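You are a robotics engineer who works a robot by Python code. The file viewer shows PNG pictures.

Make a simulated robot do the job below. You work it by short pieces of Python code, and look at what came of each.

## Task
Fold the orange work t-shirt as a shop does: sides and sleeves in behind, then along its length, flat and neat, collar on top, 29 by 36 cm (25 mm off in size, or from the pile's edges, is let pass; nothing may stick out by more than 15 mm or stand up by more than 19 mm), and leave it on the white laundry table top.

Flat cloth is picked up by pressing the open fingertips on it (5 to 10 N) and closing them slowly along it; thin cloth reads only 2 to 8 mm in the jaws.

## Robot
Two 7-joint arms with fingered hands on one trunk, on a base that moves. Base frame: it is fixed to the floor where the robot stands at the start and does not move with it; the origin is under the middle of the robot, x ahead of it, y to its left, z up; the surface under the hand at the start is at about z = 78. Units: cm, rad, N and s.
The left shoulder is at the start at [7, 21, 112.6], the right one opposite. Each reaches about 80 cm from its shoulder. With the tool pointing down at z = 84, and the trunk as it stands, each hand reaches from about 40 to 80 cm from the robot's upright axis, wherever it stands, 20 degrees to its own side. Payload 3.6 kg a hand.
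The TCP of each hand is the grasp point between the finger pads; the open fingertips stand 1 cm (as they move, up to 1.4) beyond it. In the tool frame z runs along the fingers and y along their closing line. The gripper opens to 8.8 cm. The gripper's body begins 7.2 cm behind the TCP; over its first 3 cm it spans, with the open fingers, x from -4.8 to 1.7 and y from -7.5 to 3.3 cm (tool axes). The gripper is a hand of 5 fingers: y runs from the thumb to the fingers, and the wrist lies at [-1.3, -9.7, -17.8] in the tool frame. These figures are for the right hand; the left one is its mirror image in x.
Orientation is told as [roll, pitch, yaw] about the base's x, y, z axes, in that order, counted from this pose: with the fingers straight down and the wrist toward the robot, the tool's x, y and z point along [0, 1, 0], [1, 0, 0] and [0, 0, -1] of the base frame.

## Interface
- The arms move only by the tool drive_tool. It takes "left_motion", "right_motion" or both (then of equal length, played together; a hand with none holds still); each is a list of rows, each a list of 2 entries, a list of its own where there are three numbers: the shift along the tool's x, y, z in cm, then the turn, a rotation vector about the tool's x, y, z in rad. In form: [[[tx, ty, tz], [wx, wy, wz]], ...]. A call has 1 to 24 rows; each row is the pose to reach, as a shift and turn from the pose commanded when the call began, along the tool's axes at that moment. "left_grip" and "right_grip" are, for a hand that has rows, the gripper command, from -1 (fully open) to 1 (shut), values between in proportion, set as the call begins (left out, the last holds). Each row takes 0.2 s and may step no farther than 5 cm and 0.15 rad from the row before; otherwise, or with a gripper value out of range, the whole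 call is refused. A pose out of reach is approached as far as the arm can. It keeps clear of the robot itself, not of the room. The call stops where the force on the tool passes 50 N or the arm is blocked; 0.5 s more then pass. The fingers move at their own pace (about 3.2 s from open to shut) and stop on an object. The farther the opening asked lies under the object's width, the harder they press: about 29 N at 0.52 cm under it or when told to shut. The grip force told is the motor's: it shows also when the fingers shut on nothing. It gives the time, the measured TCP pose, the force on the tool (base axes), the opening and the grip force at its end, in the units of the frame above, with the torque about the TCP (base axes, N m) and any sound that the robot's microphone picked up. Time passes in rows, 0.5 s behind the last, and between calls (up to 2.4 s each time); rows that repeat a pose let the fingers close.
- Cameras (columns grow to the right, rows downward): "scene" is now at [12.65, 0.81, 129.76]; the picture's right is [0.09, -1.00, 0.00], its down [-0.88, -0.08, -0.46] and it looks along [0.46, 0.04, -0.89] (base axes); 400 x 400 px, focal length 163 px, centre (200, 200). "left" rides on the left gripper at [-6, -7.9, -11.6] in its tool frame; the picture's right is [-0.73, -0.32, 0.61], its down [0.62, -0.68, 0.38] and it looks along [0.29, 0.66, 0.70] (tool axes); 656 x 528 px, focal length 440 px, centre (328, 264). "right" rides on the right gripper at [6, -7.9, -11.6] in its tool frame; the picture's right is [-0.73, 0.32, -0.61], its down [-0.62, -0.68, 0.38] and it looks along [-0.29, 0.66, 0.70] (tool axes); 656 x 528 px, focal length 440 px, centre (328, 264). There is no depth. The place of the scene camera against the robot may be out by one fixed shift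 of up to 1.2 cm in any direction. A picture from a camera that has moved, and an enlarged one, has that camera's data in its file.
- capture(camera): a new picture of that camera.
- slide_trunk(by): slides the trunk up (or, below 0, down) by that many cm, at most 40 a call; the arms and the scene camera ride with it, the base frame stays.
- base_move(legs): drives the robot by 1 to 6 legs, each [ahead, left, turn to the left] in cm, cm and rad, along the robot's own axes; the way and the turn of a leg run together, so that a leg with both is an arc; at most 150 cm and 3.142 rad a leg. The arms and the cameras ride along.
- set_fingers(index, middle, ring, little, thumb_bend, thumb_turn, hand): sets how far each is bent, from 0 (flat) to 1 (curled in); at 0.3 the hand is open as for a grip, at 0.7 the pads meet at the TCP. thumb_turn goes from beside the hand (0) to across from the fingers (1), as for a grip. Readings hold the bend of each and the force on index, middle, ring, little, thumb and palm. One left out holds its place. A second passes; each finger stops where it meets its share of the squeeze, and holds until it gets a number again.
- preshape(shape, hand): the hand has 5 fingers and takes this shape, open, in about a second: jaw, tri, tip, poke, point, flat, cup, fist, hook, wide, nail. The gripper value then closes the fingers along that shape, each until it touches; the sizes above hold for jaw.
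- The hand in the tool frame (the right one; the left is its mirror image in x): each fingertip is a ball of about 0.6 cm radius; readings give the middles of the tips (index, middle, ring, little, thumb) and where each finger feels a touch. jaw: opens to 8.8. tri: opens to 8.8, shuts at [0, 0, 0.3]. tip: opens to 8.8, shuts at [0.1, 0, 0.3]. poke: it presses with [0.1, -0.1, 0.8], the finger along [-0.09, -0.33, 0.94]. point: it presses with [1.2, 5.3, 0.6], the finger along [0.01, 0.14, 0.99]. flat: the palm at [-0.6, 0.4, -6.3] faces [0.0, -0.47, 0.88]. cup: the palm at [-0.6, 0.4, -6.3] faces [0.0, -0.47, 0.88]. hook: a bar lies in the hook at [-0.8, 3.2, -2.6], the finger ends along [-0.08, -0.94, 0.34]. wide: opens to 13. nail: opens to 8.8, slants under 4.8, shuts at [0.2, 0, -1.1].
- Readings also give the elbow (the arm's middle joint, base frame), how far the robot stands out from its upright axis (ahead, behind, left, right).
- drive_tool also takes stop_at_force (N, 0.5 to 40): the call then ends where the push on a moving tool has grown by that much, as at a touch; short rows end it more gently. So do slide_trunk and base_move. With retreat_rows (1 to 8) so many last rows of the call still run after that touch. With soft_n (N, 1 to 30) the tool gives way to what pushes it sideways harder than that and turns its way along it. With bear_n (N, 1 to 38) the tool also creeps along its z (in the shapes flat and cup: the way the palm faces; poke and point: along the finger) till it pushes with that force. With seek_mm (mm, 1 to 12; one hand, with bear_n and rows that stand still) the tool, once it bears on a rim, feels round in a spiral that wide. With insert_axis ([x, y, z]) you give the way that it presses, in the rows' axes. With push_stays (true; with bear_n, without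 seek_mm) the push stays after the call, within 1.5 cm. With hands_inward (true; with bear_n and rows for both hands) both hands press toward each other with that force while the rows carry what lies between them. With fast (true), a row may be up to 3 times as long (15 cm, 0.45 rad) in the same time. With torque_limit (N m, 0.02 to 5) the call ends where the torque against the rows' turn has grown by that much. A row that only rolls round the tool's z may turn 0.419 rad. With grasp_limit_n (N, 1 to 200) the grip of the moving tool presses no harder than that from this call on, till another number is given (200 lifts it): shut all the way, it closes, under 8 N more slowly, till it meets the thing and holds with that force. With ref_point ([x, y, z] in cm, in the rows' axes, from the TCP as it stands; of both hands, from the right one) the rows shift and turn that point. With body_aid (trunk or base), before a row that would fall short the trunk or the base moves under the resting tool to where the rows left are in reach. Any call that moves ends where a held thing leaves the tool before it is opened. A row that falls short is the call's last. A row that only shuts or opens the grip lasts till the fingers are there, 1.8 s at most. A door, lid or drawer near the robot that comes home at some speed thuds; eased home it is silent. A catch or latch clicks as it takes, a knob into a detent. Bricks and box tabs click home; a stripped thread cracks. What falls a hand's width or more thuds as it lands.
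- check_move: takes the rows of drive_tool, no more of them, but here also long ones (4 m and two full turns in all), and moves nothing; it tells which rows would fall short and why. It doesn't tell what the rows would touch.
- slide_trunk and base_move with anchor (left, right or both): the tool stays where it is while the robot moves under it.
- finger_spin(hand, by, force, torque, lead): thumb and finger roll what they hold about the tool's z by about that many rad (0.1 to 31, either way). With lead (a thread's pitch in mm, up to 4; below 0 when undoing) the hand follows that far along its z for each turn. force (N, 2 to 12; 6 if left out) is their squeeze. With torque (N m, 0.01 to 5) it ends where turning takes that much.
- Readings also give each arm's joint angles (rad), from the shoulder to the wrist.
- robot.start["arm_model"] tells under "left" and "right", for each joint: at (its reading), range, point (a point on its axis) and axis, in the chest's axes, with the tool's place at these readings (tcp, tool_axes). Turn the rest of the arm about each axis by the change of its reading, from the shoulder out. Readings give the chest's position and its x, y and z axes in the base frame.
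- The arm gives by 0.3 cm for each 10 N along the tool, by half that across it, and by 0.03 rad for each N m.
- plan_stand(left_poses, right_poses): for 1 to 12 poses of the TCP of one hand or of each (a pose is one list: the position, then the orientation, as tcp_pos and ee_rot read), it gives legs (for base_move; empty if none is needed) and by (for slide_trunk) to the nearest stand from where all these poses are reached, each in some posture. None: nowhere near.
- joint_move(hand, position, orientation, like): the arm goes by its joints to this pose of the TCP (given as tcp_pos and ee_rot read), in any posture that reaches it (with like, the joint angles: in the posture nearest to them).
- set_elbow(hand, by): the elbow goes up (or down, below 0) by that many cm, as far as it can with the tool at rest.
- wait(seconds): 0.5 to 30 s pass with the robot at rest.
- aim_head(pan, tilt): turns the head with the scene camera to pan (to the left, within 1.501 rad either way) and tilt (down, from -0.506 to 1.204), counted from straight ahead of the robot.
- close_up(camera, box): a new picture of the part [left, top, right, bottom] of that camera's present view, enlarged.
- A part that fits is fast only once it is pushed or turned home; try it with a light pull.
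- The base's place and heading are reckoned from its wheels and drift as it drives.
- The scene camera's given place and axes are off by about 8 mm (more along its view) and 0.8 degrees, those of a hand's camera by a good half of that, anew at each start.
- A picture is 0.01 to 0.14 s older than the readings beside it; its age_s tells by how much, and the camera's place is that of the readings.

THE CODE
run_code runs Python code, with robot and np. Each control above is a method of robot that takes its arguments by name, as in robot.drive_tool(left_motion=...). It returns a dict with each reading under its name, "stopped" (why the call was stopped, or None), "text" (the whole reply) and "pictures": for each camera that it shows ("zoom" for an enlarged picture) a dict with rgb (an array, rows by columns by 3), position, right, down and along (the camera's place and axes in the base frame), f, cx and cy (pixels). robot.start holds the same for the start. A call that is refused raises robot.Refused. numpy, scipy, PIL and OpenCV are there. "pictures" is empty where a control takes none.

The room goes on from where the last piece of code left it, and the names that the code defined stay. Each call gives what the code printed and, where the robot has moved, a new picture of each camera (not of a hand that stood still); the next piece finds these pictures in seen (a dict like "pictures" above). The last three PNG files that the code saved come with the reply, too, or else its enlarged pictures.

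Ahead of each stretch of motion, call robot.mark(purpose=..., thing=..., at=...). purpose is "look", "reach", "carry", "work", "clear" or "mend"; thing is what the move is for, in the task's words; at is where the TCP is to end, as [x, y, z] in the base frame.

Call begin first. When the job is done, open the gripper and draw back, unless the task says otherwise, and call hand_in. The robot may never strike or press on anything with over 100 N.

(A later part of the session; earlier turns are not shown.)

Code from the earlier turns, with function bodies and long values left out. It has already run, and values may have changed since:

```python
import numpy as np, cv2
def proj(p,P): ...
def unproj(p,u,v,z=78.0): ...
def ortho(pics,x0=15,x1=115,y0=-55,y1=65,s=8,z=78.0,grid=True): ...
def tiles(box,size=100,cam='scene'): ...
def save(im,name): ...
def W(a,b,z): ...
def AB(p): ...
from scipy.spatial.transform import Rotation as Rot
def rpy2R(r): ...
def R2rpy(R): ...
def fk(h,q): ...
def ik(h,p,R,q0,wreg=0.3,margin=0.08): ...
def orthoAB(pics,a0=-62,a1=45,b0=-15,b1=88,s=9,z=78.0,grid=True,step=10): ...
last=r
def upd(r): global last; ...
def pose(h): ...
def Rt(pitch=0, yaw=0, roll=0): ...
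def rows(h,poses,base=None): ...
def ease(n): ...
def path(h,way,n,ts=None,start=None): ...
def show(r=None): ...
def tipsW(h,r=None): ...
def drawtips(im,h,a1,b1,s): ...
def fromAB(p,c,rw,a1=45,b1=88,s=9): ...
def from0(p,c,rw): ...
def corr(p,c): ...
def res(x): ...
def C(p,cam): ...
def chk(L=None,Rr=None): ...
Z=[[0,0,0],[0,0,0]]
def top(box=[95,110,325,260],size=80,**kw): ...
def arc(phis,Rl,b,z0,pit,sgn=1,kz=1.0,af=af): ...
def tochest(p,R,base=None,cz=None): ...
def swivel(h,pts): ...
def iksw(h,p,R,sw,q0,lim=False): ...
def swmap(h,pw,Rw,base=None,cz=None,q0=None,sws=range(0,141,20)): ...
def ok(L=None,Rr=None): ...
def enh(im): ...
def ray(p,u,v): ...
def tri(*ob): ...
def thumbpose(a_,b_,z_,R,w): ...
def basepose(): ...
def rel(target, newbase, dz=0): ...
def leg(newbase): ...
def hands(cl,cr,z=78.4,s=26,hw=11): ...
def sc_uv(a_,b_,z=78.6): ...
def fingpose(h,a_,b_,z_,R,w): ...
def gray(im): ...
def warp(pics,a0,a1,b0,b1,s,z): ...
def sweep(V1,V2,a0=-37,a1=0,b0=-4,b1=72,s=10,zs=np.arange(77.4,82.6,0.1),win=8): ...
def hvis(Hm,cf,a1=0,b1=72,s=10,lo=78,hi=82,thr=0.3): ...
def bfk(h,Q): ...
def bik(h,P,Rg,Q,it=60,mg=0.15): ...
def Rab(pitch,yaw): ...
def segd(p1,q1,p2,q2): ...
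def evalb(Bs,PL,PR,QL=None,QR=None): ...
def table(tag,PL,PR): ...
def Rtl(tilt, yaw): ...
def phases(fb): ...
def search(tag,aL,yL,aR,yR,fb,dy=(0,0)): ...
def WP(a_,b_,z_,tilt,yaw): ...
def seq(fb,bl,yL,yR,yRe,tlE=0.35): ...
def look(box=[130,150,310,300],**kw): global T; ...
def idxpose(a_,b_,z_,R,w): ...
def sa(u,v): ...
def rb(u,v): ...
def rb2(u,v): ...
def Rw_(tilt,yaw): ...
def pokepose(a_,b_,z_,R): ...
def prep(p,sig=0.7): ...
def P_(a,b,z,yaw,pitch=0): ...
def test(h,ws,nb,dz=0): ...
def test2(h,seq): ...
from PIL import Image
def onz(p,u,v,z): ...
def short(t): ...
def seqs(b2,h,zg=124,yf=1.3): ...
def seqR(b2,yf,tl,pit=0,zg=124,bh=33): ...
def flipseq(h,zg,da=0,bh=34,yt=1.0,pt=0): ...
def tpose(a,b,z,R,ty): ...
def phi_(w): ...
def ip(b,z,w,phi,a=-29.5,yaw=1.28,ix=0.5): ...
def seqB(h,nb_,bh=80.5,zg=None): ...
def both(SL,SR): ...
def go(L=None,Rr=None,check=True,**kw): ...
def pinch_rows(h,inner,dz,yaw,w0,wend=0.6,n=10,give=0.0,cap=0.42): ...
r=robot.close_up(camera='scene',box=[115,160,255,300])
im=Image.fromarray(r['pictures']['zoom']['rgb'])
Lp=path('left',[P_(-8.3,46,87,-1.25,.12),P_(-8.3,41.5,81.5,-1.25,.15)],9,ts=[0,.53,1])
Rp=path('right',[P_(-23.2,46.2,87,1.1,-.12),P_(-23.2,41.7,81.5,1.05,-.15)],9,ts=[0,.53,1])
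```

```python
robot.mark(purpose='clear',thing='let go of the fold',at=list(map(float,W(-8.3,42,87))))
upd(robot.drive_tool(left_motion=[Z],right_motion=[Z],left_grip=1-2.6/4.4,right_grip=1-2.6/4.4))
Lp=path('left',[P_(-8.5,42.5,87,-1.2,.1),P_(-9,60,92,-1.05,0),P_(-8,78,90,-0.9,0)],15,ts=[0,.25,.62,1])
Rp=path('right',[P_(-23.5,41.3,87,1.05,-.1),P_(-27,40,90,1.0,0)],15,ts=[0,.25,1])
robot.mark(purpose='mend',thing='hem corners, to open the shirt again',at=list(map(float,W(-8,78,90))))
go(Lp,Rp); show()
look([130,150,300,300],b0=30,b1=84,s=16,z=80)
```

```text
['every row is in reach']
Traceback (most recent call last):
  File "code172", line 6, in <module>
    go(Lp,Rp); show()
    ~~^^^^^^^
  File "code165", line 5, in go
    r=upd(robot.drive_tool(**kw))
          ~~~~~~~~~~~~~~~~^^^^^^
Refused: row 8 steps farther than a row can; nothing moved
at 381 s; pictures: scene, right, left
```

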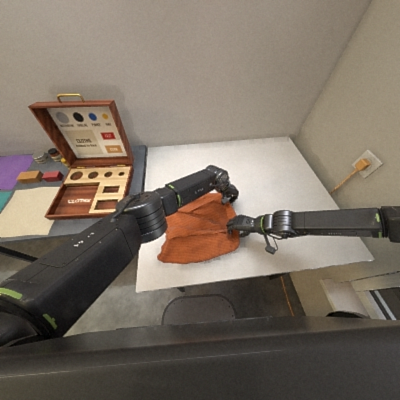

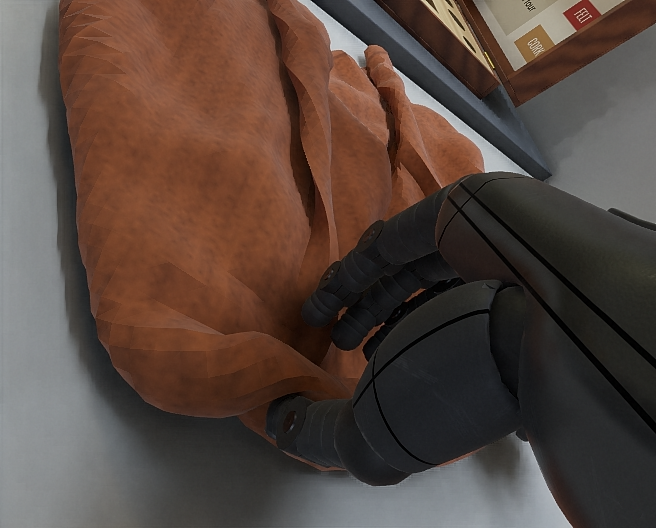

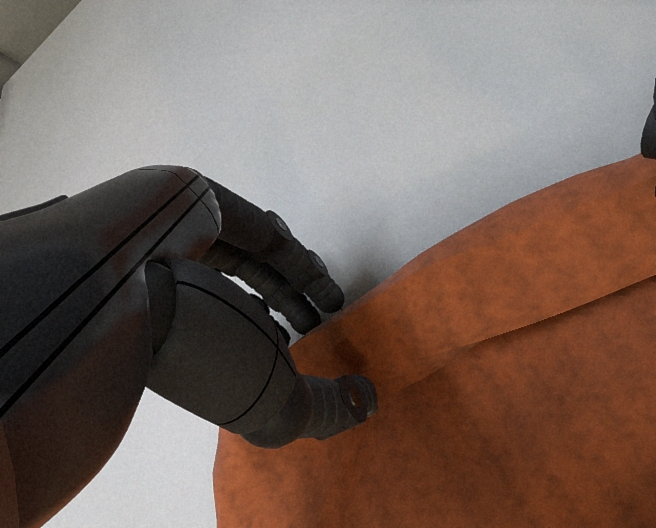

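```python
Lp=path('left',[P_(-8.5,42.5,87,-1.2,.1),P_(-9,60,92,-1.05,0),P_(-8,78,90,-0.9,0)],19,ts=[0,.2,.6,1])
Rp=path('right',[P_(-23.5,41.3,87,1.05,-.1),P_(-27,40,90,1.0,0)],19,ts=[0,.2,1])
go(Lp,Rp); show()
look([130,150,300,300],b0=30,b1=84,s=16,z=80)
```

```text
['every row is in reach']
t 386.8 stopped: None base [-60.72  59.95] -0.054 chest z 125.03
left ab [-8.   77.94 90.18] rpy [ 0.   0.  -0.9] F [-0.12  0.08 -0.6 ] w 2.69 g 0.1 ff [0.1, 0.1, 0.1, 0.1, 0.1, 0.0] elbow [-38.51 101.05 106.6 ]
   q [0.504, 0.812, -0.635, 1.735, -2.016, 1.066, 2.808] tips [[-0.54, 1.94, 0.26], [0.87, 1.93, 0.38], [2.24, 1.95, 0.02], [3.53, 2.07, -1.03], [0.08, -1.95, 0.28]]
right ab [-27.03  39.99  89.96] rpy [-0. -0.  1.] F [-0.44  0.23  1.  ] w 2.47 g 0.1 ff [0.0, 0.0, 0.0, 0.0, 0.0, 0.1] elbow [-44.23   9.97 123.4 ]
   q [1.597, 1.227, -2.299, 2.283, -2.262, 0.415, -2.864] tips [[0.51, 1.91, 0.33], [-1.06, 1.91, 0.26], [-2.34, 1.91, 0.03], [-3.55, 2.11, -1.03], [-0.04, -1.94, 0.3]]
["left joints allow a turn about the tool's z of: [1.745, -0.349]", "right joints allow a turn about the tool's z of: [0.524, 0.0]"]
at 387 s; pictures: scene, right, left, o.png
```

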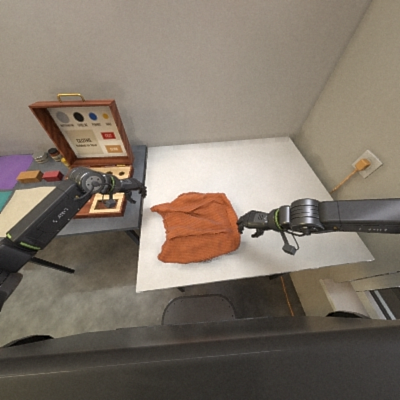

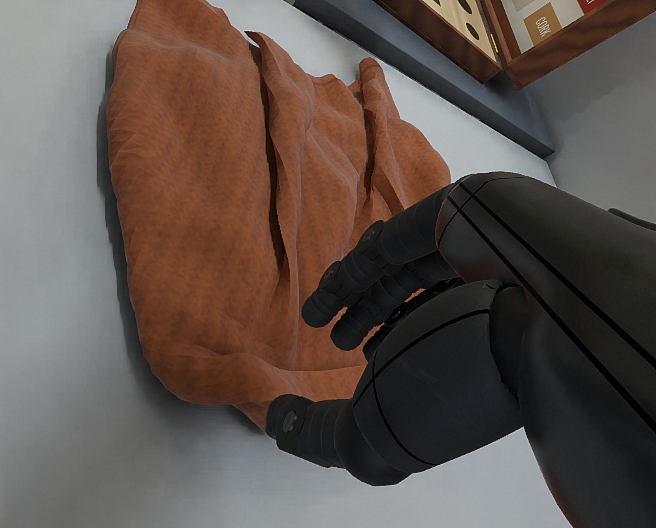

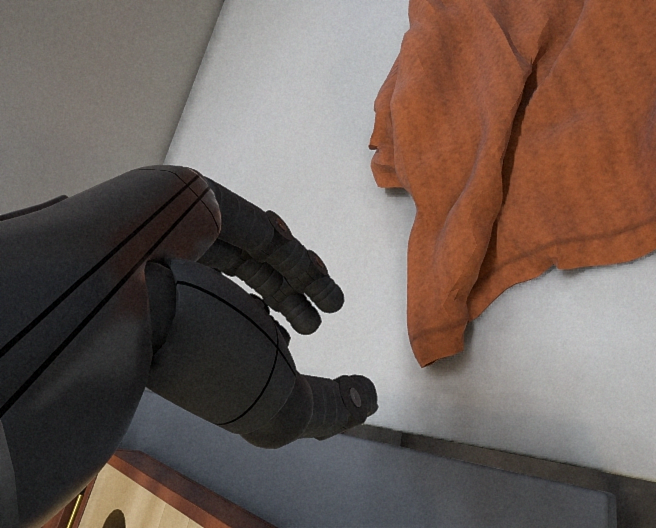

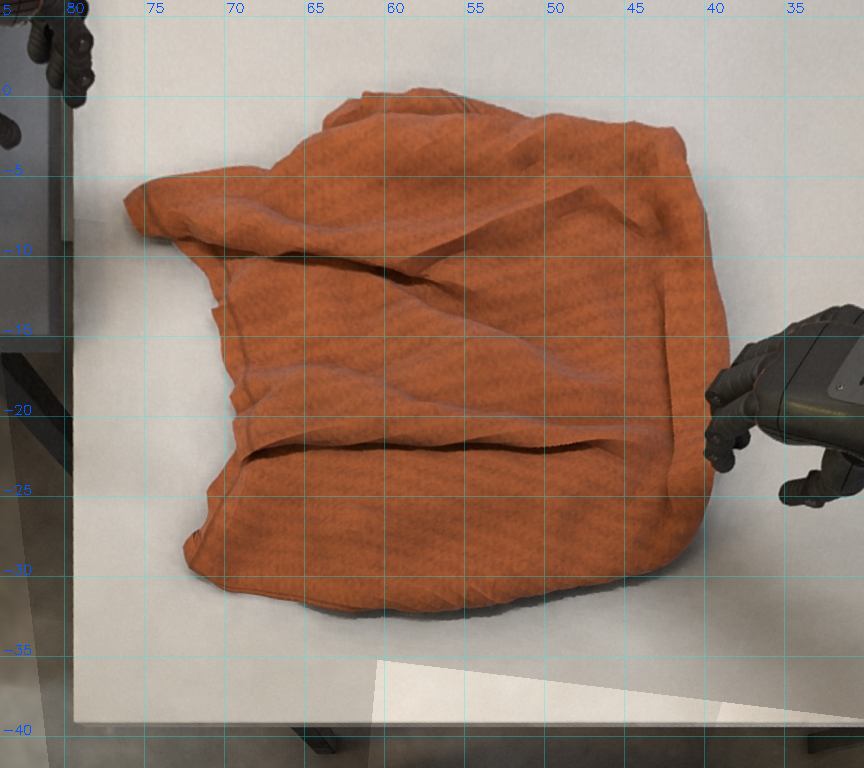

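```python
robot.mark(purpose='mend',thing='hem corners, to open the shirt again',at=list(map(float,W(-6.6,74.2,84))))
Lp=path('left',[P_(-6.6,74.2,84.5,-0.7,0)],12); Rp=path('right',[P_(-28,57,89,1.15,0.03),P_(-28.7,70.7,84.5,1.3,.06)],12,ts=[0,.52,1])
go(Lp,Rp,left_grip=1-4.4/4.4,right_grip=1-3.8/4.4); show()
hands((-7,73),(-28,71),z=78.8,s=32,hw=8)
```

```text
['every row is in reach']
t 390.4 stopped: None base [-60.71  59.95] -0.054 chest z 125.03
left ab [-6.67 74.21 84.49] rpy [-0.  -0.  -0.7] F [-0.08  0.49  0.  ] w 4.29 g 0.1 ff [0.0, 0.0, 0.0, 0.0, 0.0, 0.0] elbow [-39.66  94.57 100.6 ]
   q [0.365, 0.536, -0.499, 1.641, -2.388, 1.07, 2.95] tips [[-0.51, 2.64, 0.25], [0.87, 2.82, 0.24], [2.32, 2.81, 0.0], [3.56, 2.94, -0.96], [0.12, -2.89, 0.24]]
right ab [-28.62  70.7   84.55] rpy [-0.    0.06  1.3 ] F [-1.    0.54  0.7 ] w 3.6 g 0.0 ff [0.0, 0.0, 0.0, 0.1, 0.0, 0.0] elbow [-26.79  34.87 113.4 ]
   q [1.22, 0.161, -1.979, 1.852, -2.447, 0.764, -2.438] tips [[0.53, 2.49, 0.42], [-1.05, 2.53, 0.3], [-2.3, 2.58, 0.17], [-3.6, 2.62, -0.96], [-0.01, -2.52, 0.37]]
["left joints allow a turn about the tool's z of: [1.571, -0.175]", "right joints allow a turn about the tool's z of: [1.396, -0.349]"]
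at 390 s; pictures: scene, right, left, h.png
```

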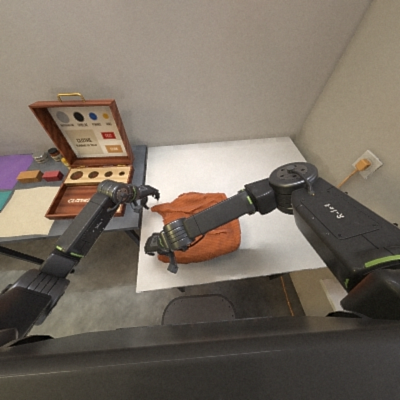

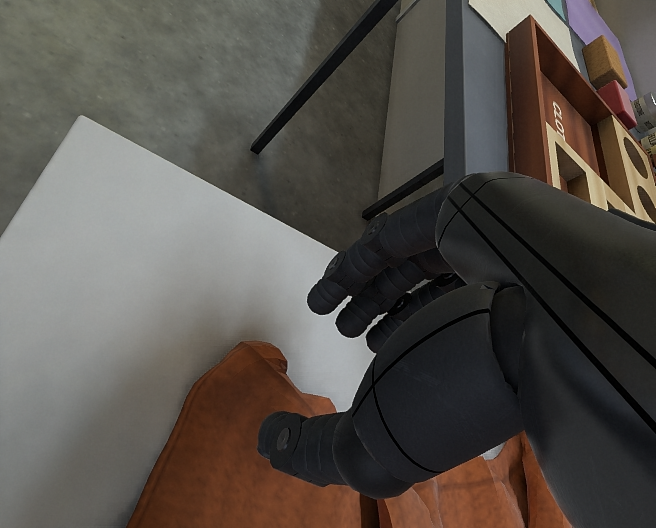

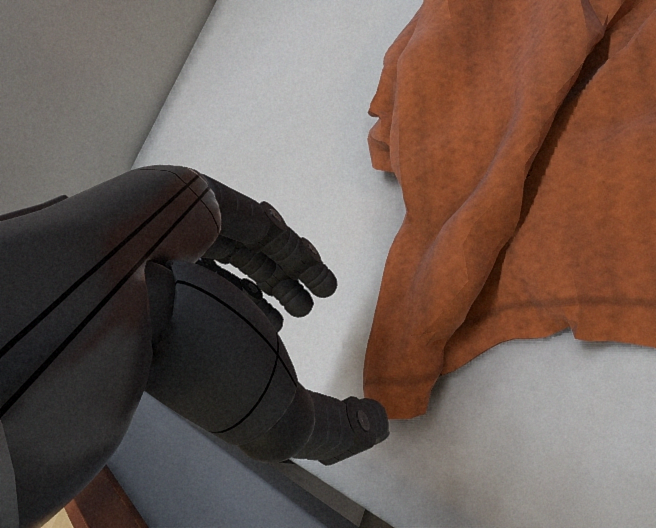

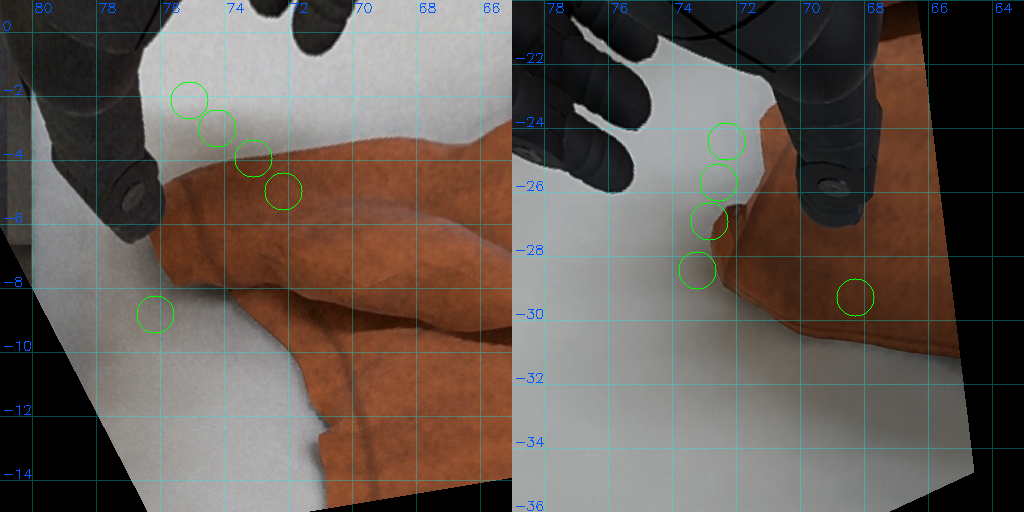

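```python
go(path('left',[P_(-6.4,74.1,79.3,-0.7,0)],5),path('right',[P_(-28.7,71.0,79.4,1.3,.05)],5),left_grip=1-4.8/4.4,right_grip=1-3.9/4.4)
upd(robot.drive_tool(left_motion=[Z]*5,right_motion=[Z]*5,bear_n=5)); show()
upd(robot.drive_tool(left_motion=[Z]*10,right_motion=[Z]*10,left_grip=1,right_grip=1,bear_n=5,grasp_limit_n=11)); show()
```

```text
['every row is in reach']
t 393.1 stopped: None base [-60.71  59.95] -0.054 chest z 125.05
left ab [-6.33 74.09 79.05] rpy [ 0.   -0.01 -0.7 ] F [0.58 1.41 7.2 ] w 4.78 g 0.0 ff [0.0, 0.0, 0.1, 0.0, 0.1, 0.0] elbow [-39.97  92.79  99.6 ]
   q [0.347, 0.473, -0.522, 1.461, -2.393, 0.929, 2.847] tips [[-0.48, 3.02, 0.43], [0.84, 2.97, 0.26], [2.36, 2.98, -0.07], [3.67, 3.2, -0.97], [0.01, -3.09, 0.19]]
right ab [-28.73  71.03  79.11] rpy [0.   0.05 1.3 ] F [-1.2   0.51  4.8 ] w 3.8 g 0.0 ff [4.2, 0.0, 0.0, 0.0, 0.0, 0.0] elbow [-28.26  35.84 110.1 ]
   q [1.105, 0.131, -2.025, 1.693, -2.534, 0.661, -2.459] tips [[0.46, 2.48, 0.3], [-1.05, 2.53, 0.3], [-2.3, 2.58, 0.17], [-3.64, 2.71, -1.01], [0.01, -2.6, 0.28]]
["left joints allow a turn about the tool's z of: [1.396, -0.349]", "right joints allow a turn about the tool's z of: [0.349, -0.349]"]
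t 397.7 stopped: None base [-60.71  59.95] -0.054 chest z 125.03
left ab [-6.4  74.03 79.16] rpy [ 0.   0.  -0.7] F [-0.77  0.38  5.  ] w 0.0 g 10.2 ff [0.1, 1.2, 0.0, 0.1, 0.1, 0.0] elbow [-39.88  92.81  99.6 ]
   q [0.349, 0.473, -0.524, 1.466, -2.398, 0.941, 2.852] tips [[-0.63, 0.31, 0.45], [1.04, 0.04, 0.45], [2.32, -0.2, 0.03], [3.59, -0.02, -1.04], [-0.07, -1.06, 0.4]]
right ab [-28.74  70.96  79.1 ] rpy [0.   0.05 1.3 ] F [-1.45  0.16  4.8 ] w 0.0 g 10.5 ff [0.1, 0.0, 0.1, 0.0, 0.0, 0.0] elbow [-28.26  35.84 110.1 ]
   q [1.105, 0.131, -2.025, 1.695, -2.531, 0.66, -2.459] tips [[0.49, 0.27, 0.41], [-0.91, 0.39, 0.51], [-2.31, -0.14, 0.02], [-3.59, -0.03, -0.96], [-0.11, -1.04, 0.3]]
["left joints allow a turn about the tool's z of: [1.396, -0.349]", "right joints allow a turn about the tool's z of: [0.349, -0.349]"]
at 398 s; pictures: scene, right, left
```

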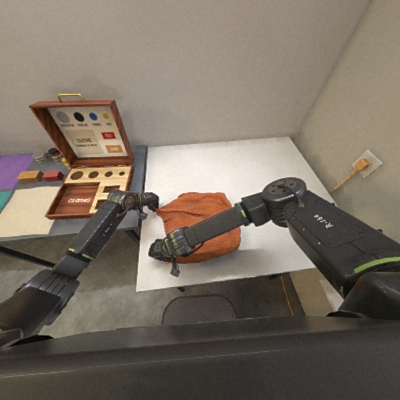

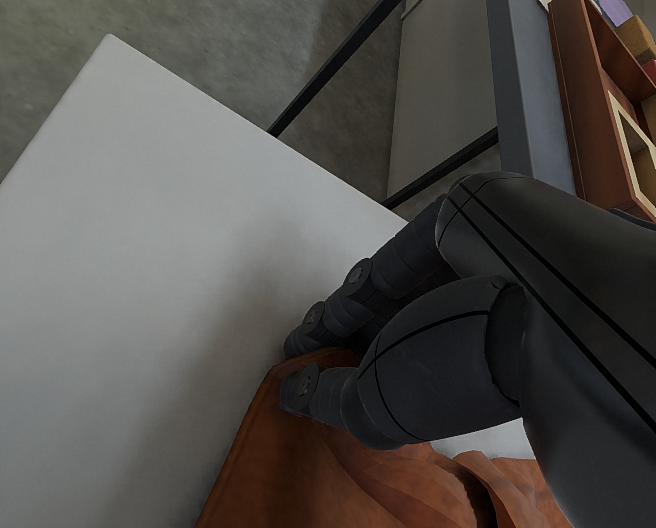

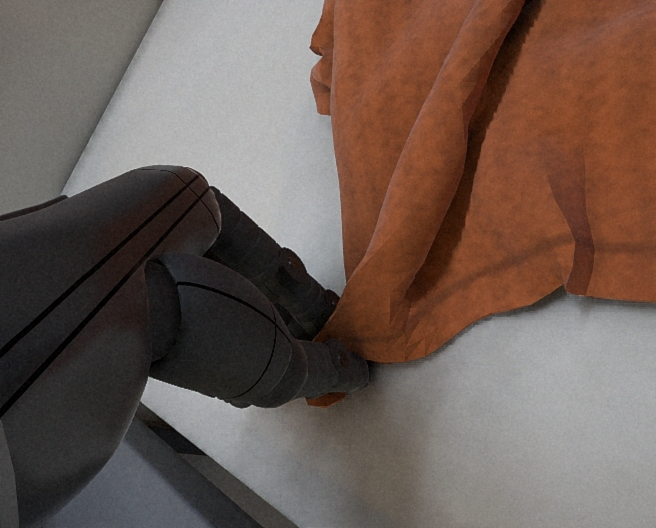

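```python
robot.mark(purpose='mend',thing='open the shirt again by its hem',at=list(map(float,W(0,68,90))))
go(path('left',[P_(-4.5,72,84.5,-0.75,0),P_(-0.5,68,90,-0.85,0)],10),path('right',[P_(-30,69.8,84.5,1.25,0),P_(-33,67.5,90,1.2,0)],10)); show()
r=robot.close_up(camera='scene',box=[115,150,265,300]); im=Image.fromarray(r['pictures']['zoom']['rgb']); im.resize((im.width*2,im.height*2),Image.BICUBIC).save('z.png')
```

```text
['every row is in reach']
t 400.3 stopped: None base [-60.72  59.95] -0.054 chest z 125.03
left ab [-0.45 67.99 89.78] rpy [ 0.    0.   -0.85] F [-0.39  0.54 -0.6 ] w 0.0 g 10.7 ff [0.0, 0.0, 0.1, 0.1, 0.1, 0.1] elbow [-32.12  88.83 103.4 ]
   q [0.661, 0.356, -0.567, 1.386, -2.313, 1.192, 2.789] tips [[-0.66, 0.42, 0.37], [1.03, -0.08, 0.39], [2.32, -0.2, 0.03], [3.59, -0.02, -1.04], [-0.06, -0.83, 0.3]]
right ab [-32.96  67.42  89.74] rpy [-0.  -0.   1.2] F [-0.76  0.28  0.1 ] w 0.0 g 11.2 ff [0.0, 0.0, 0.1, 0.1, 0.0, 0.0] elbow [-28.12  30.09 112.8 ]
   q [1.183, 0.323, -1.906, 2.203, -2.644, 0.99, -2.243] tips [[0.49, 0.27, 0.41], [-0.91, 0.39, 0.51], [-2.31, -0.14, 0.02], [-3.59, -0.03, -0.96], [-0.11, -1.04, 0.3]]
["left joints allow a turn about the tool's z of: [1.047, -0.349]", "right joints allow a turn about the tool's z of: [0.524, -0.873]"]
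at 400 s; pictures: scene, right, left, z.png
```

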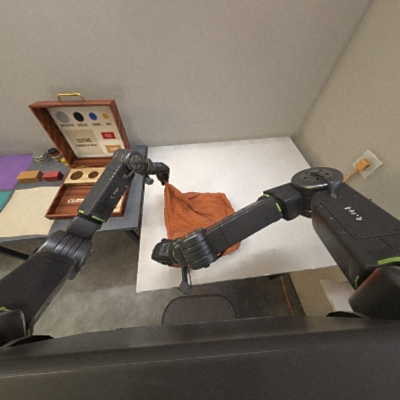

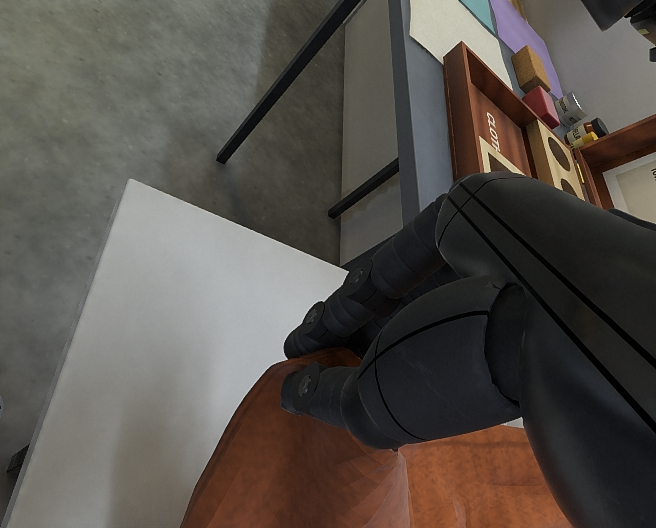

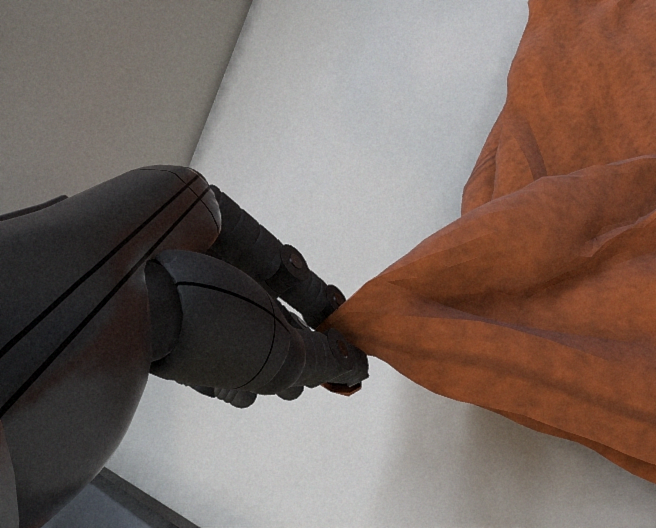

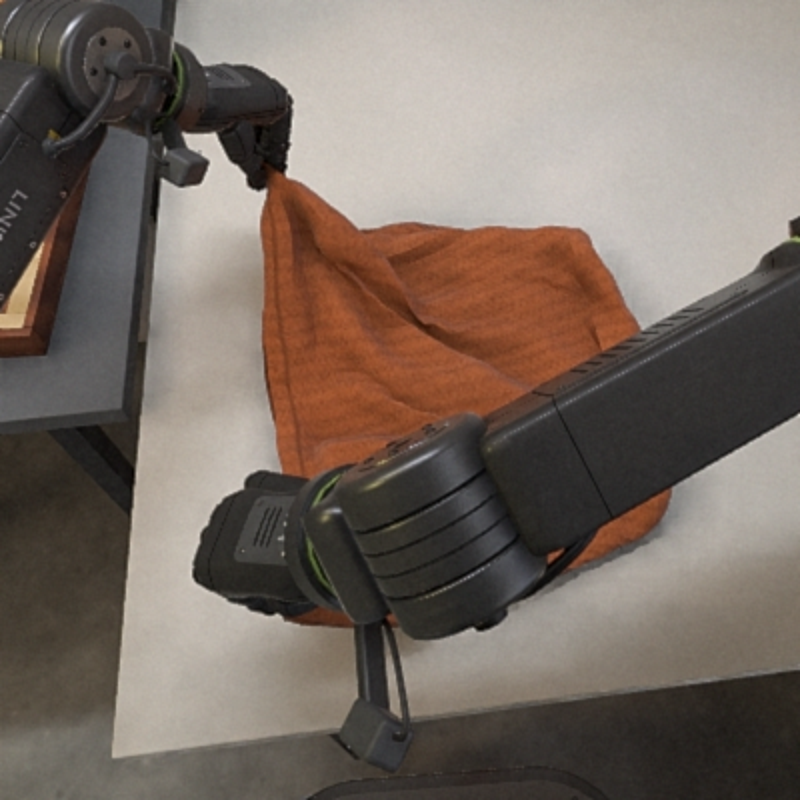

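```python
cz=last['chest position'][2]; bb=tuple(basepose())
for nb_ in [(-58.5,39,-0.3),(-58,36,-0.25),(-59,36,-0.15)]:
    SL=[(pose('left'),bb,0),(P_(2,26,103,-1.0),nb_,13),(P_(2,17,95,-1.0),nb_,13),(P_(2,17,95,-1.0),nb_,-4),(P_(2,9,81,-1.0),nb_,-4),(P_(-6,9,87,-1.0),nb_,-4),(P_(-13,9,80,-1.0),nb_,-4)]
    SR=[(pose('right'),bb,0),(P_(-36,28,103,1.0),nb_,13),(P_(-36,17,95,.9),nb_,13),(P_(-36,17,95,.9),nb_,-4),(P_(-36,9,81,.8),nb_,-4),(P_(-36,9,81,.8),nb_,-4),(P_(-36,9,81,.8),nb_,-4)]
    print(nb_,both(SL,SR),[np.round(AB(rel(S[1][0],nb_,13)[0]),1) for S in (SL,SR)])
```

```text
(-58.5, 39, -0.3) ['left hand would fall short: row 5, 6, 7 (row 5: the arm is stretched; short by 3.9 cm and 0.0 rad; another posture of the arm reaches the last pose; with body_aid the robot looks for a place from which the rows are in reach)', 'right hand would fall short: row 4, 5 (row 4: joint 4 at its end (1 is at the shoulder); short by 6.5 cm and 0.0 rad; another posture of the arm reaches the last pose; with body_aid the robot looks for a place from which the rows are in reach)'] [array([ 1.1, 62.1, 90. ]), array([-36.2,  54.8,  90. ])]
(-58, 36, -0.25) ['left hand would fall short: row 5, 6, 7 (row 5: the arm is stretched; short by 2.0 cm and 0.0 rad; another posture of the arm reaches the last pose; with body_aid the robot looks for a place from which the rows are in reach)', 'right hand would fall short: row 4, 5 (row 4: joint 4 at its end (1 is at the shoulder); short by 9.4 cm and 0.0 rad; another posture of the arm reaches the last pose; with body_aid the robot looks for a place from which the rows are in reach)'] [array([ 0.1, 61.8, 90. ]), array([-37.6,  56.4,  90. ])]
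(-59, 36, -0.15) ['left hand would fall short: row 3, 5, 6, 7 (row 3: the arm is stretched; short by 1.1 cm and 0.0 rad; another posture of the arm reaches the last pose; with body_aid the robot looks for a place from which the rows are in reach)', 'right hand would fall short: row 2, 4, 5 (row 2: joint 4, 5 at its end (1 is at the shoulder); short by 1.2 cm and 0.017 rad; another posture of the arm reaches the last pose; with body_aid the robot looks for a place from which the rows are in reach)'] [array([ 1. , 55.8, 90. ]), array([-37.1,  54.2,  90. ])]
at 403 s; pictures: scene
```

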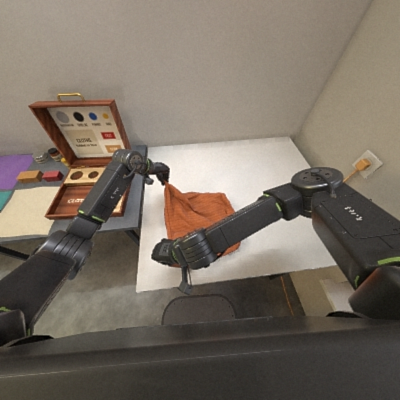

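```python
for nb_,dg in [((-59.5,42,-0.45),-1),((-60,40,-0.5),-1),((-59,40,-0.4),0),((-60,44,-0.55),-2)]:
    SL=[(pose('left'),bb,0),(P_(1.5,26,103,-1.0),nb_,13),(P_(1.5,17,95,-1.0),nb_,13),(P_(1,13,88,-1.0),nb_,6),(P_(1,13,88,-1.0),nb_,dg),(P_(1,9.5,81,-0.9),nb_,dg),(P_(-6,9,87,-0.9),nb_,dg),(P_(-13,9,80,-0.9),nb_,dg)]
    SR=[(pose('right'),bb,0),(P_(-35,28,103,.8),nb_,13),(P_(-35,17,95,.7),nb_,13),(P_(-35,13,88,.6),nb_,6),(P_(-35,13,88,.6),nb_,dg),(P_(-35,9.5,81,.6),nb_,dg),(P_(-35,9.5,81,.6),nb_,dg),(P_(-35,9.5,81,.6),nb_,dg)]
    print(nb_,[t[:130] for t in both(SL,SR)],[np.round(AB(rel(S[1][0],nb_,13)[0]),1) for S in (SL,SR)])
```

```text
(-59.5, 42, -0.45) ['left hand would fall short: row 6, 7, 8 (row 6: the arm is stretched; short by 2.8 cm and 0.035 rad; another posture of the arm re'] [array([ 1.7, 68.7, 90. ]), array([-32.7,  56.5,  90. ])]
(-60, 40, -0.5) ['left hand would fall short: row 7, 8 (row 7: joint 5, 7 at its end (1 is at the shoulder); short by 8.3 cm and 0.017 rad; another '] [array([ 0.8, 73.8, 90. ]), array([-33. ,  59.9,  90. ])]
(-59, 40, -0.4) ['left hand would fall short: row 6, 7, 8 (row 6: the arm is stretched; short by 2.6 cm and 0.035 rad; another posture of the arm re'] [array([ 0.9, 67.3, 90. ]), array([-34.1,  56.8,  90. ])]
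(-60, 44, -0.55) ['left hand would fall short: row 6, 7, 8 (row 6: joint 7 at its end (1 is at the shoulder); short by 1.5 cm and 0.017 rad; another '] [array([ 1.9, 73.4, 90. ]), array([-31.1,  57.8,  90. ])]
at 405 s; pictures: scene
```

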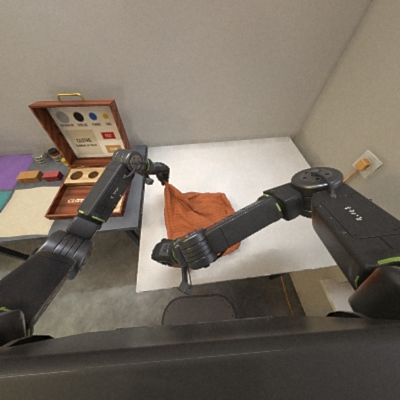

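```python
print(swmap('left',*pose('left')))
robot.mark(purpose='mend',thing='open the shirt again by its hem',at=list(map(float,pose('left')[0])))
upd(robot.set_elbow(hand='left',by=20)); show()
bb=tuple(basepose()); cz=last['chest position'][2]
for nb_,dg in [((-59.5,40,-0.45),-2),((-59,38,-0.4),-2),((-59.5,42,-0.5),-2)]:
    SL=[(pose('left'),bb,0),(P_(1.5,50,103,-1.1),bb,13),(P_(1.5,26,103,-1.1),nb_,13),(P_(1.5,17,95,-1.0),nb_,13),(P_(1,13,88,-1.0),nb_,6),(P_(1,13,88,-1.0),nb_,dg),(P_(1,9.5,81,-0.9),nb_,dg),(P_(-6,9,87,-0.9),nb_,dg),(P_(-13,9,80,-0.9),nb_,dg)]
    SR=[(pose('right'),bb,0),(P_(-34,50,103,1.0),bb,13),(P_(-35,28,103,.8),nb_,13),(P_(-35,17,95,.7),nb_,13),(P_(-35,13,88,.6),nb_,6),(P_(-35,13,88,.6),nb_,dg),(P_(-35,9.5,81,.6),nb_,dg),(P_(-35,9.5,81,.6),nb_,dg),(P_(-35,9.5,81,.6),nb_,dg)]
    print(nb_,[t[:130] for t in both(SL,SR)])
```

```text
0:j6 -0.02  20:j6  0.10  40:j7  0.19  60:j7  0.05  80:j7 -0.07 100:j7 -0.15 120:j7 -0.14 140:j3  0.02
t 406.4 stopped: None base [-60.72  59.95] -0.054 chest z 125.12
left ab [-0.49 68.   89.72] rpy [ 0.    0.   -0.85] F [ 0.25  0.35 -0.5 ] w 0.0 g 11.6 ff [0.0, 0.1, 0.0, 0.0, 0.1, 0.0] elbow [-29.14  94.09 110.1 ]
   q [0.939, 0.579, -1.122, 1.386, -2.018, 0.897, 3.016] tips [[-0.66, 0.42, 0.37], [1.03, -0.08, 0.39], [2.32, -0.2, 0.03], [3.59, -0.02, -1.04], [-0.06, -0.83, 0.3]]
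right ab [-32.96  67.44  89.72] rpy [-0.  -0.   1.2] F [-1.3   0.49  0.5 ] w 0.0 g 10.9 ff [0.1, 0.0, 0.0, 0.1, 0.1, 0.0] elbow [-28.12  30.09 112.9 ]
   q [1.182, 0.323, -1.908, 2.199, -2.646, 0.988, -2.243] tips [[0.49, 0.27, 0.41], [-0.91, 0.39, 0.51], [-2.31, -0.14, 0.02], [-3.59, -0.03, -0.96], [-0.11, -1.04, 0.3]]
['left hand out of reach, approached as far as the arm can: row 1']
(-59.5, 40, -0.45) ['left hand would fall short: row 8, 9 (row 8: joint 5, 7 at its end (1 is at the shoulder); short by 8.3 cm and 0.0 rad; another po']
(-59, 38, -0.4) ['left hand would fall short: row 8, 9 (row 8: joint 5, 7 at its end (1 is at the shoulder); short by 8.2 cm and 0.0 rad; another po']
(-59.5, 42, -0.5) ['left hand would fall short: row 7, 8, 9 (row 7: joint 5, 7 at its end (1 is at the shoulder); short by 0.5 cm and 0.0 rad; another']
at 406 s; pictures: scene
```

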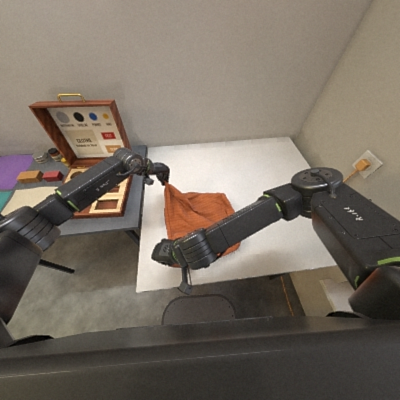

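```python
go(path('left',[P_(1.0,60.5,94,-1.45,0)],7),path('right',[P_(-34.3,59.5,94,1.15,0)],7))
upd(robot.slide_trunk(by=9))
upd(robot.set_elbow(hand='left',by=20)); show()
r=robot.close_up(camera='scene',box=[115,150,265,300]); im=Image.fromarray(r['pictures']['zoom']['rgb']); im.resize((im.width*2,im.height*2),Image.BICUBIC).save('z.png')
```

```text
['every row is in reach']
t 415.1 stopped: None base [-60.71  59.95] -0.054 chest z 133.89
left ab [  1.04  60.55 103.05] rpy [-0.   -0.   -1.45] F [-0.58  0.41 -0.8 ] w 0.0 g 11.2 ff [0.0, 0.0, 0.0, 0.0, 0.0, 0.0] elbow [-21.79  82.24 135.3 ]
   q [1.691, 0.166, -2.457, 0.946, -0.079, 0.716, 1.716] tips [[-0.66, 0.42, 0.37], [1.14, -0.1, 0.33], [2.32, -0.2, 0.03], [3.59, -0.02, -1.04], [-0.06, -0.73, 0.41]]
right ab [-34.24  59.6  102.96] rpy [0.   0.   1.15] F [-0.84  0.77 -0.3 ] w 0.0 g 10.9 ff [0.0, 0.1, 0.1, 0.0, 0.1, 0.0] elbow [-30.55  22.18 125.2 ]
   q [1.278, 0.604, -1.911, 2.489, -2.621, 1.026, -2.232] tips [[0.49, 0.27, 0.41], [-0.91, 0.39, 0.51], [-2.31, -0.14, 0.02], [-3.59, -0.03, -0.96], [-0.11, -1.04, 0.3]]
['left hand out of reach, approached as far as the arm can: row 1']
at 415 s; pictures: scene, right, left, z.png
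```

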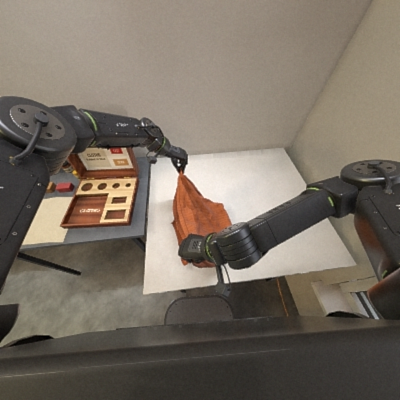

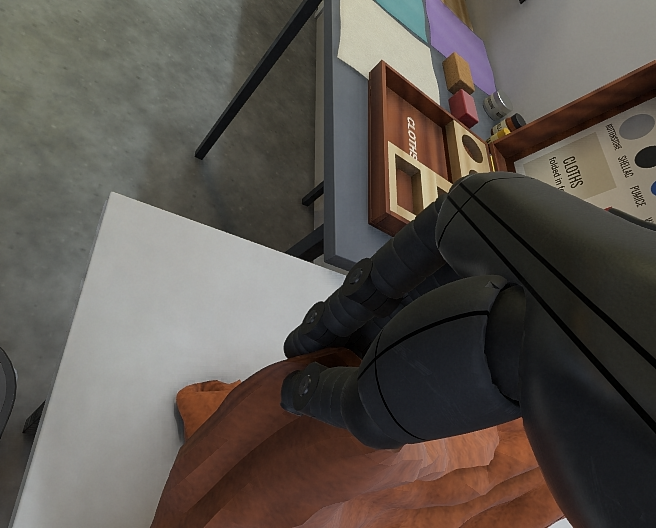

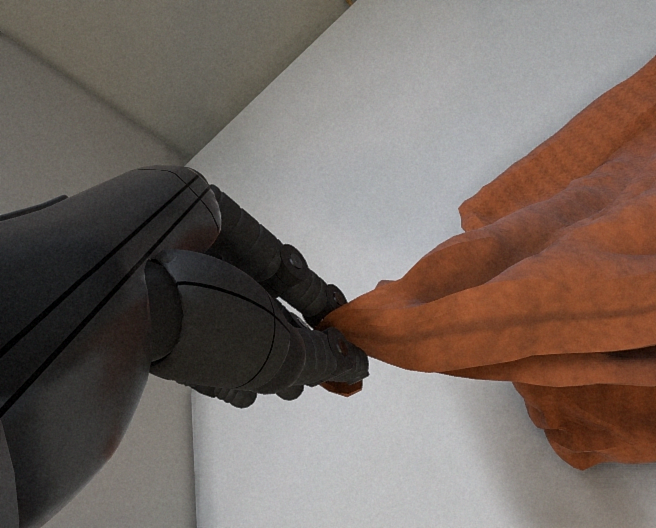

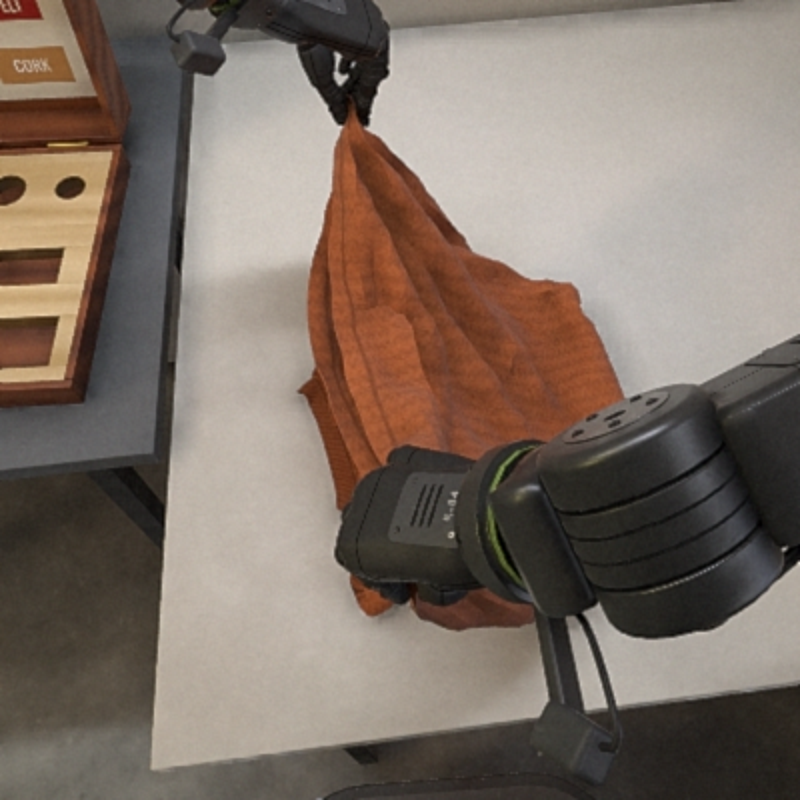

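```python
bb=tuple(basepose()); cz=last['chest position'][2]
def ride(h,nb_,dz=0):
    b0=basepose(); p,R=pose(h); Rz=Rot.from_euler('z',nb_[2]-b0[2]).as_matrix()
    return W(nb_[0],nb_[1],0)+Rz@(p-W(b0[0],b0[1],0))+np.array([0,0,dz]),Rz@R
for nb_,dg in [((-59.5,42,-0.47),-11),((-59,40,-0.42),-11),((-59.5,43,-0.52),-12)]:
    SL=[(P_(1.5,17,94,-1.1),nb_,0),(P_(1,13,88,-1.0),nb_,-6),(P_(1,13,88,-1.0),nb_,dg),(P_(1,9.5,81,-0.9),nb_,dg),(P_(-6,9,87,-0.9),nb_,dg),(P_(-13,9,80,-0.9),nb_,dg)]
    SR=[(P_(-35,18,94,.6),nb_,0),(P_(-35,13,88,.6),nb_,-6),(P_(-35,13,88,.6),nb_,dg),(P_(-35,9.5,81,.6),nb_,dg),(P_(-35,9.5,81,.6),nb_,dg),(P_(-35,9.5,81,.6),nb_,dg)]
    print(nb_,[t[:130] for t in both(SL,SR)],[np.round(AB(ride(h,nb_)[0]),1) for h in ('left','right')])
```

```text
(-59.5, 42, -0.47) ['left hand would fall short: row 4, 5, 6 (row 4: the arm is stretched; short by 1.4 cm and 0.017 rad; another posture of the arm re'] [array([ -2.8,  17.6, 103. ]), array([-35.4,  31. , 103. ])]
(-59, 40, -0.42) ['left hand would fall short: row 4, 5, 6 (row 4: the arm is stretched; short by 0.4 cm and 0.0 rad; another posture of the arm reac'] [array([ -1.1,  18.5, 103. ]), array([-34.4,  30.2, 103. ])]
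(-59.5, 43, -0.52) ['left hand would fall short: row 5, 6 (row 5: joint 4, 5, 7 at its end (1 is at the shoulder); short by 8.6 cm and 0.0 rad; another'] [array([ -4.1,  15.8, 103. ]), array([-36. ,  30.8, 103. ])]
at 415 s; pictures: scene
```

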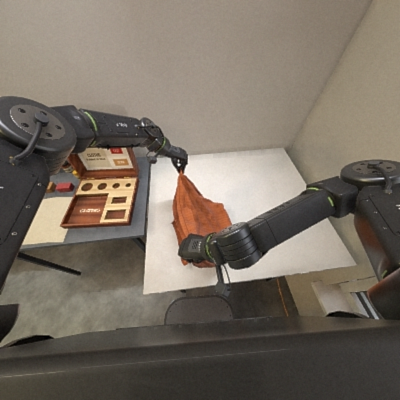

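```python
nb=(-58.6,40.3,-0.42)
robot.mark(purpose='mend',thing='open the shirt again by its hem',at=list(map(float,W(2,16,94))))
upd(robot.base_move(legs=[leg(nb)])); print(last['stopped'])
go(path('left',[P_(2.0,16,94,-1.15,0)],9),path('right',[P_(-35.5,16.5,94,.6,0)],9)); show()
r=robot.close_up(camera='scene',box=[60,140,260,340]); im=Image.fromarray(r['pictures']['zoom']['rgb']); im.resize((im.width*2,im.height*2),Image.BICUBIC).save('z.png')
```

```text
None
['every row is in reach']
t 421.1 stopped: None base [-58.31  41.11] -0.428 chest z 133.88
left ab [ 1.98 15.86 93.97] rpy [ 0.   -0.   -1.15] F [-0.28  0.46 -0.5 ] w 0.0 g 10.6 ff [0.0, 0.0, 0.0, 0.0, 0.1, 0.0] elbow [-16.13  43.95 128.9 ]
   q [1.485, 0.026, -2.501, 0.801, -0.475, 0.26, 2.615] tips [[-0.66, 0.42, 0.37], [1.14, -0.1, 0.33], [2.32, -0.2, 0.03], [3.59, -0.02, -1.04], [-0.06, -0.73, 0.41]]
right ab [-35.53  16.42  93.99] rpy [0.  0.  0.6] F [-0.79  1.69  0.6 ] w 0.0 g 10.9 ff [0.0, 0.0, 0.0, 0.0, 0.0, 0.1] elbow [-58.44 -10.64 125.6 ]
   q [1.114, 1.094, -2.004, 2.309, -2.8, 0.597, -2.426] tips [[0.49, 0.27, 0.41], [-0.91, 0.39, 0.51], [-2.36, -0.04, -0.01], [-3.59, -0.03, -0.96], [-0.2, -0.92, 0.33]]
["left joints allow a turn about the tool's z of: [0.349, 0.0]", "right joints allow a turn about the tool's z of: [0.175, -0.524]"]
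at 421 s; pictures: scene, right, left, z.png
```

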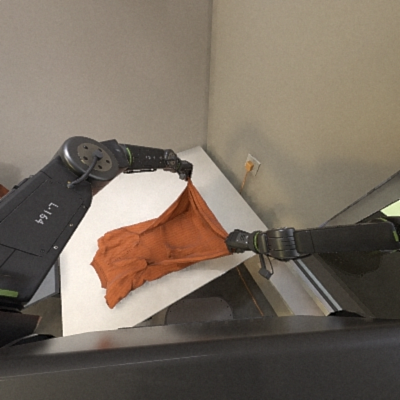

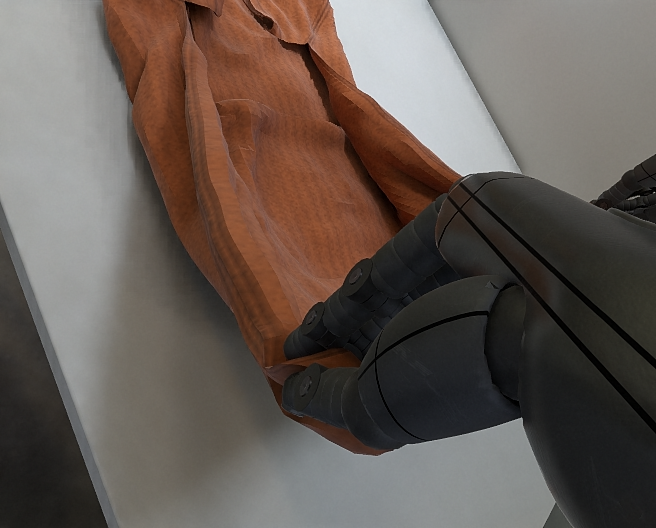

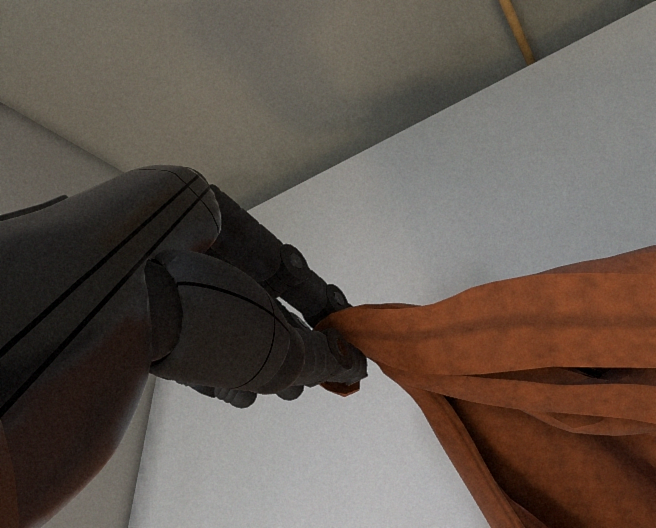

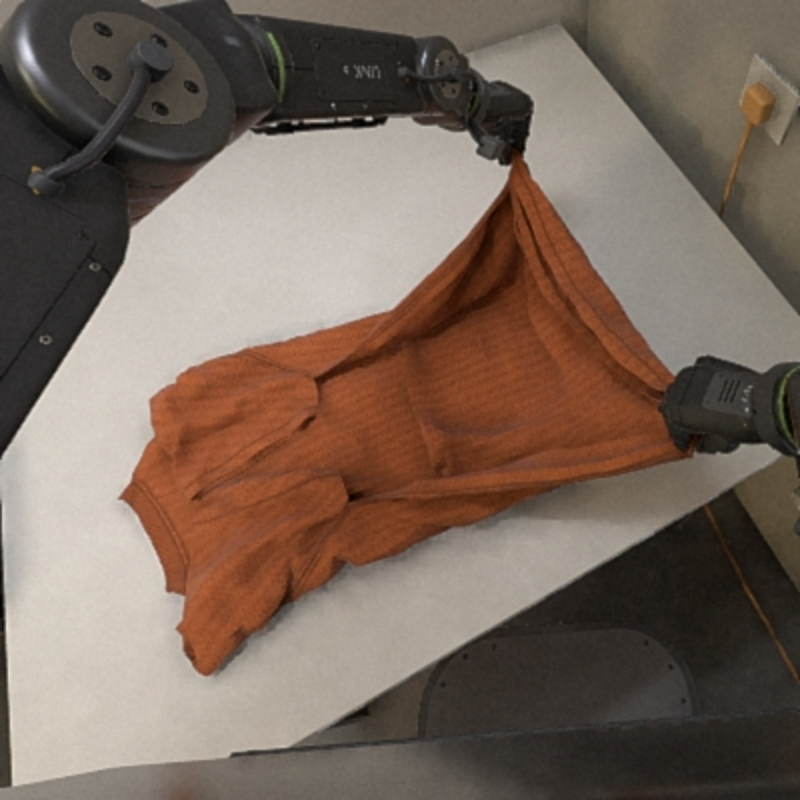

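```python
look([70,190,210,330],b0=25,b1=82,s=17,z=79.2,a1=8)
r=robot.close_up(camera='scene',box=[85,220,165,315]); Image.fromarray(enh(r['pictures']['zoom']['rgb'])).resize((800,800),Image.BICUBIC).save('z.png')
```

```text
at 421 s; pictures: o.png, z.png
```

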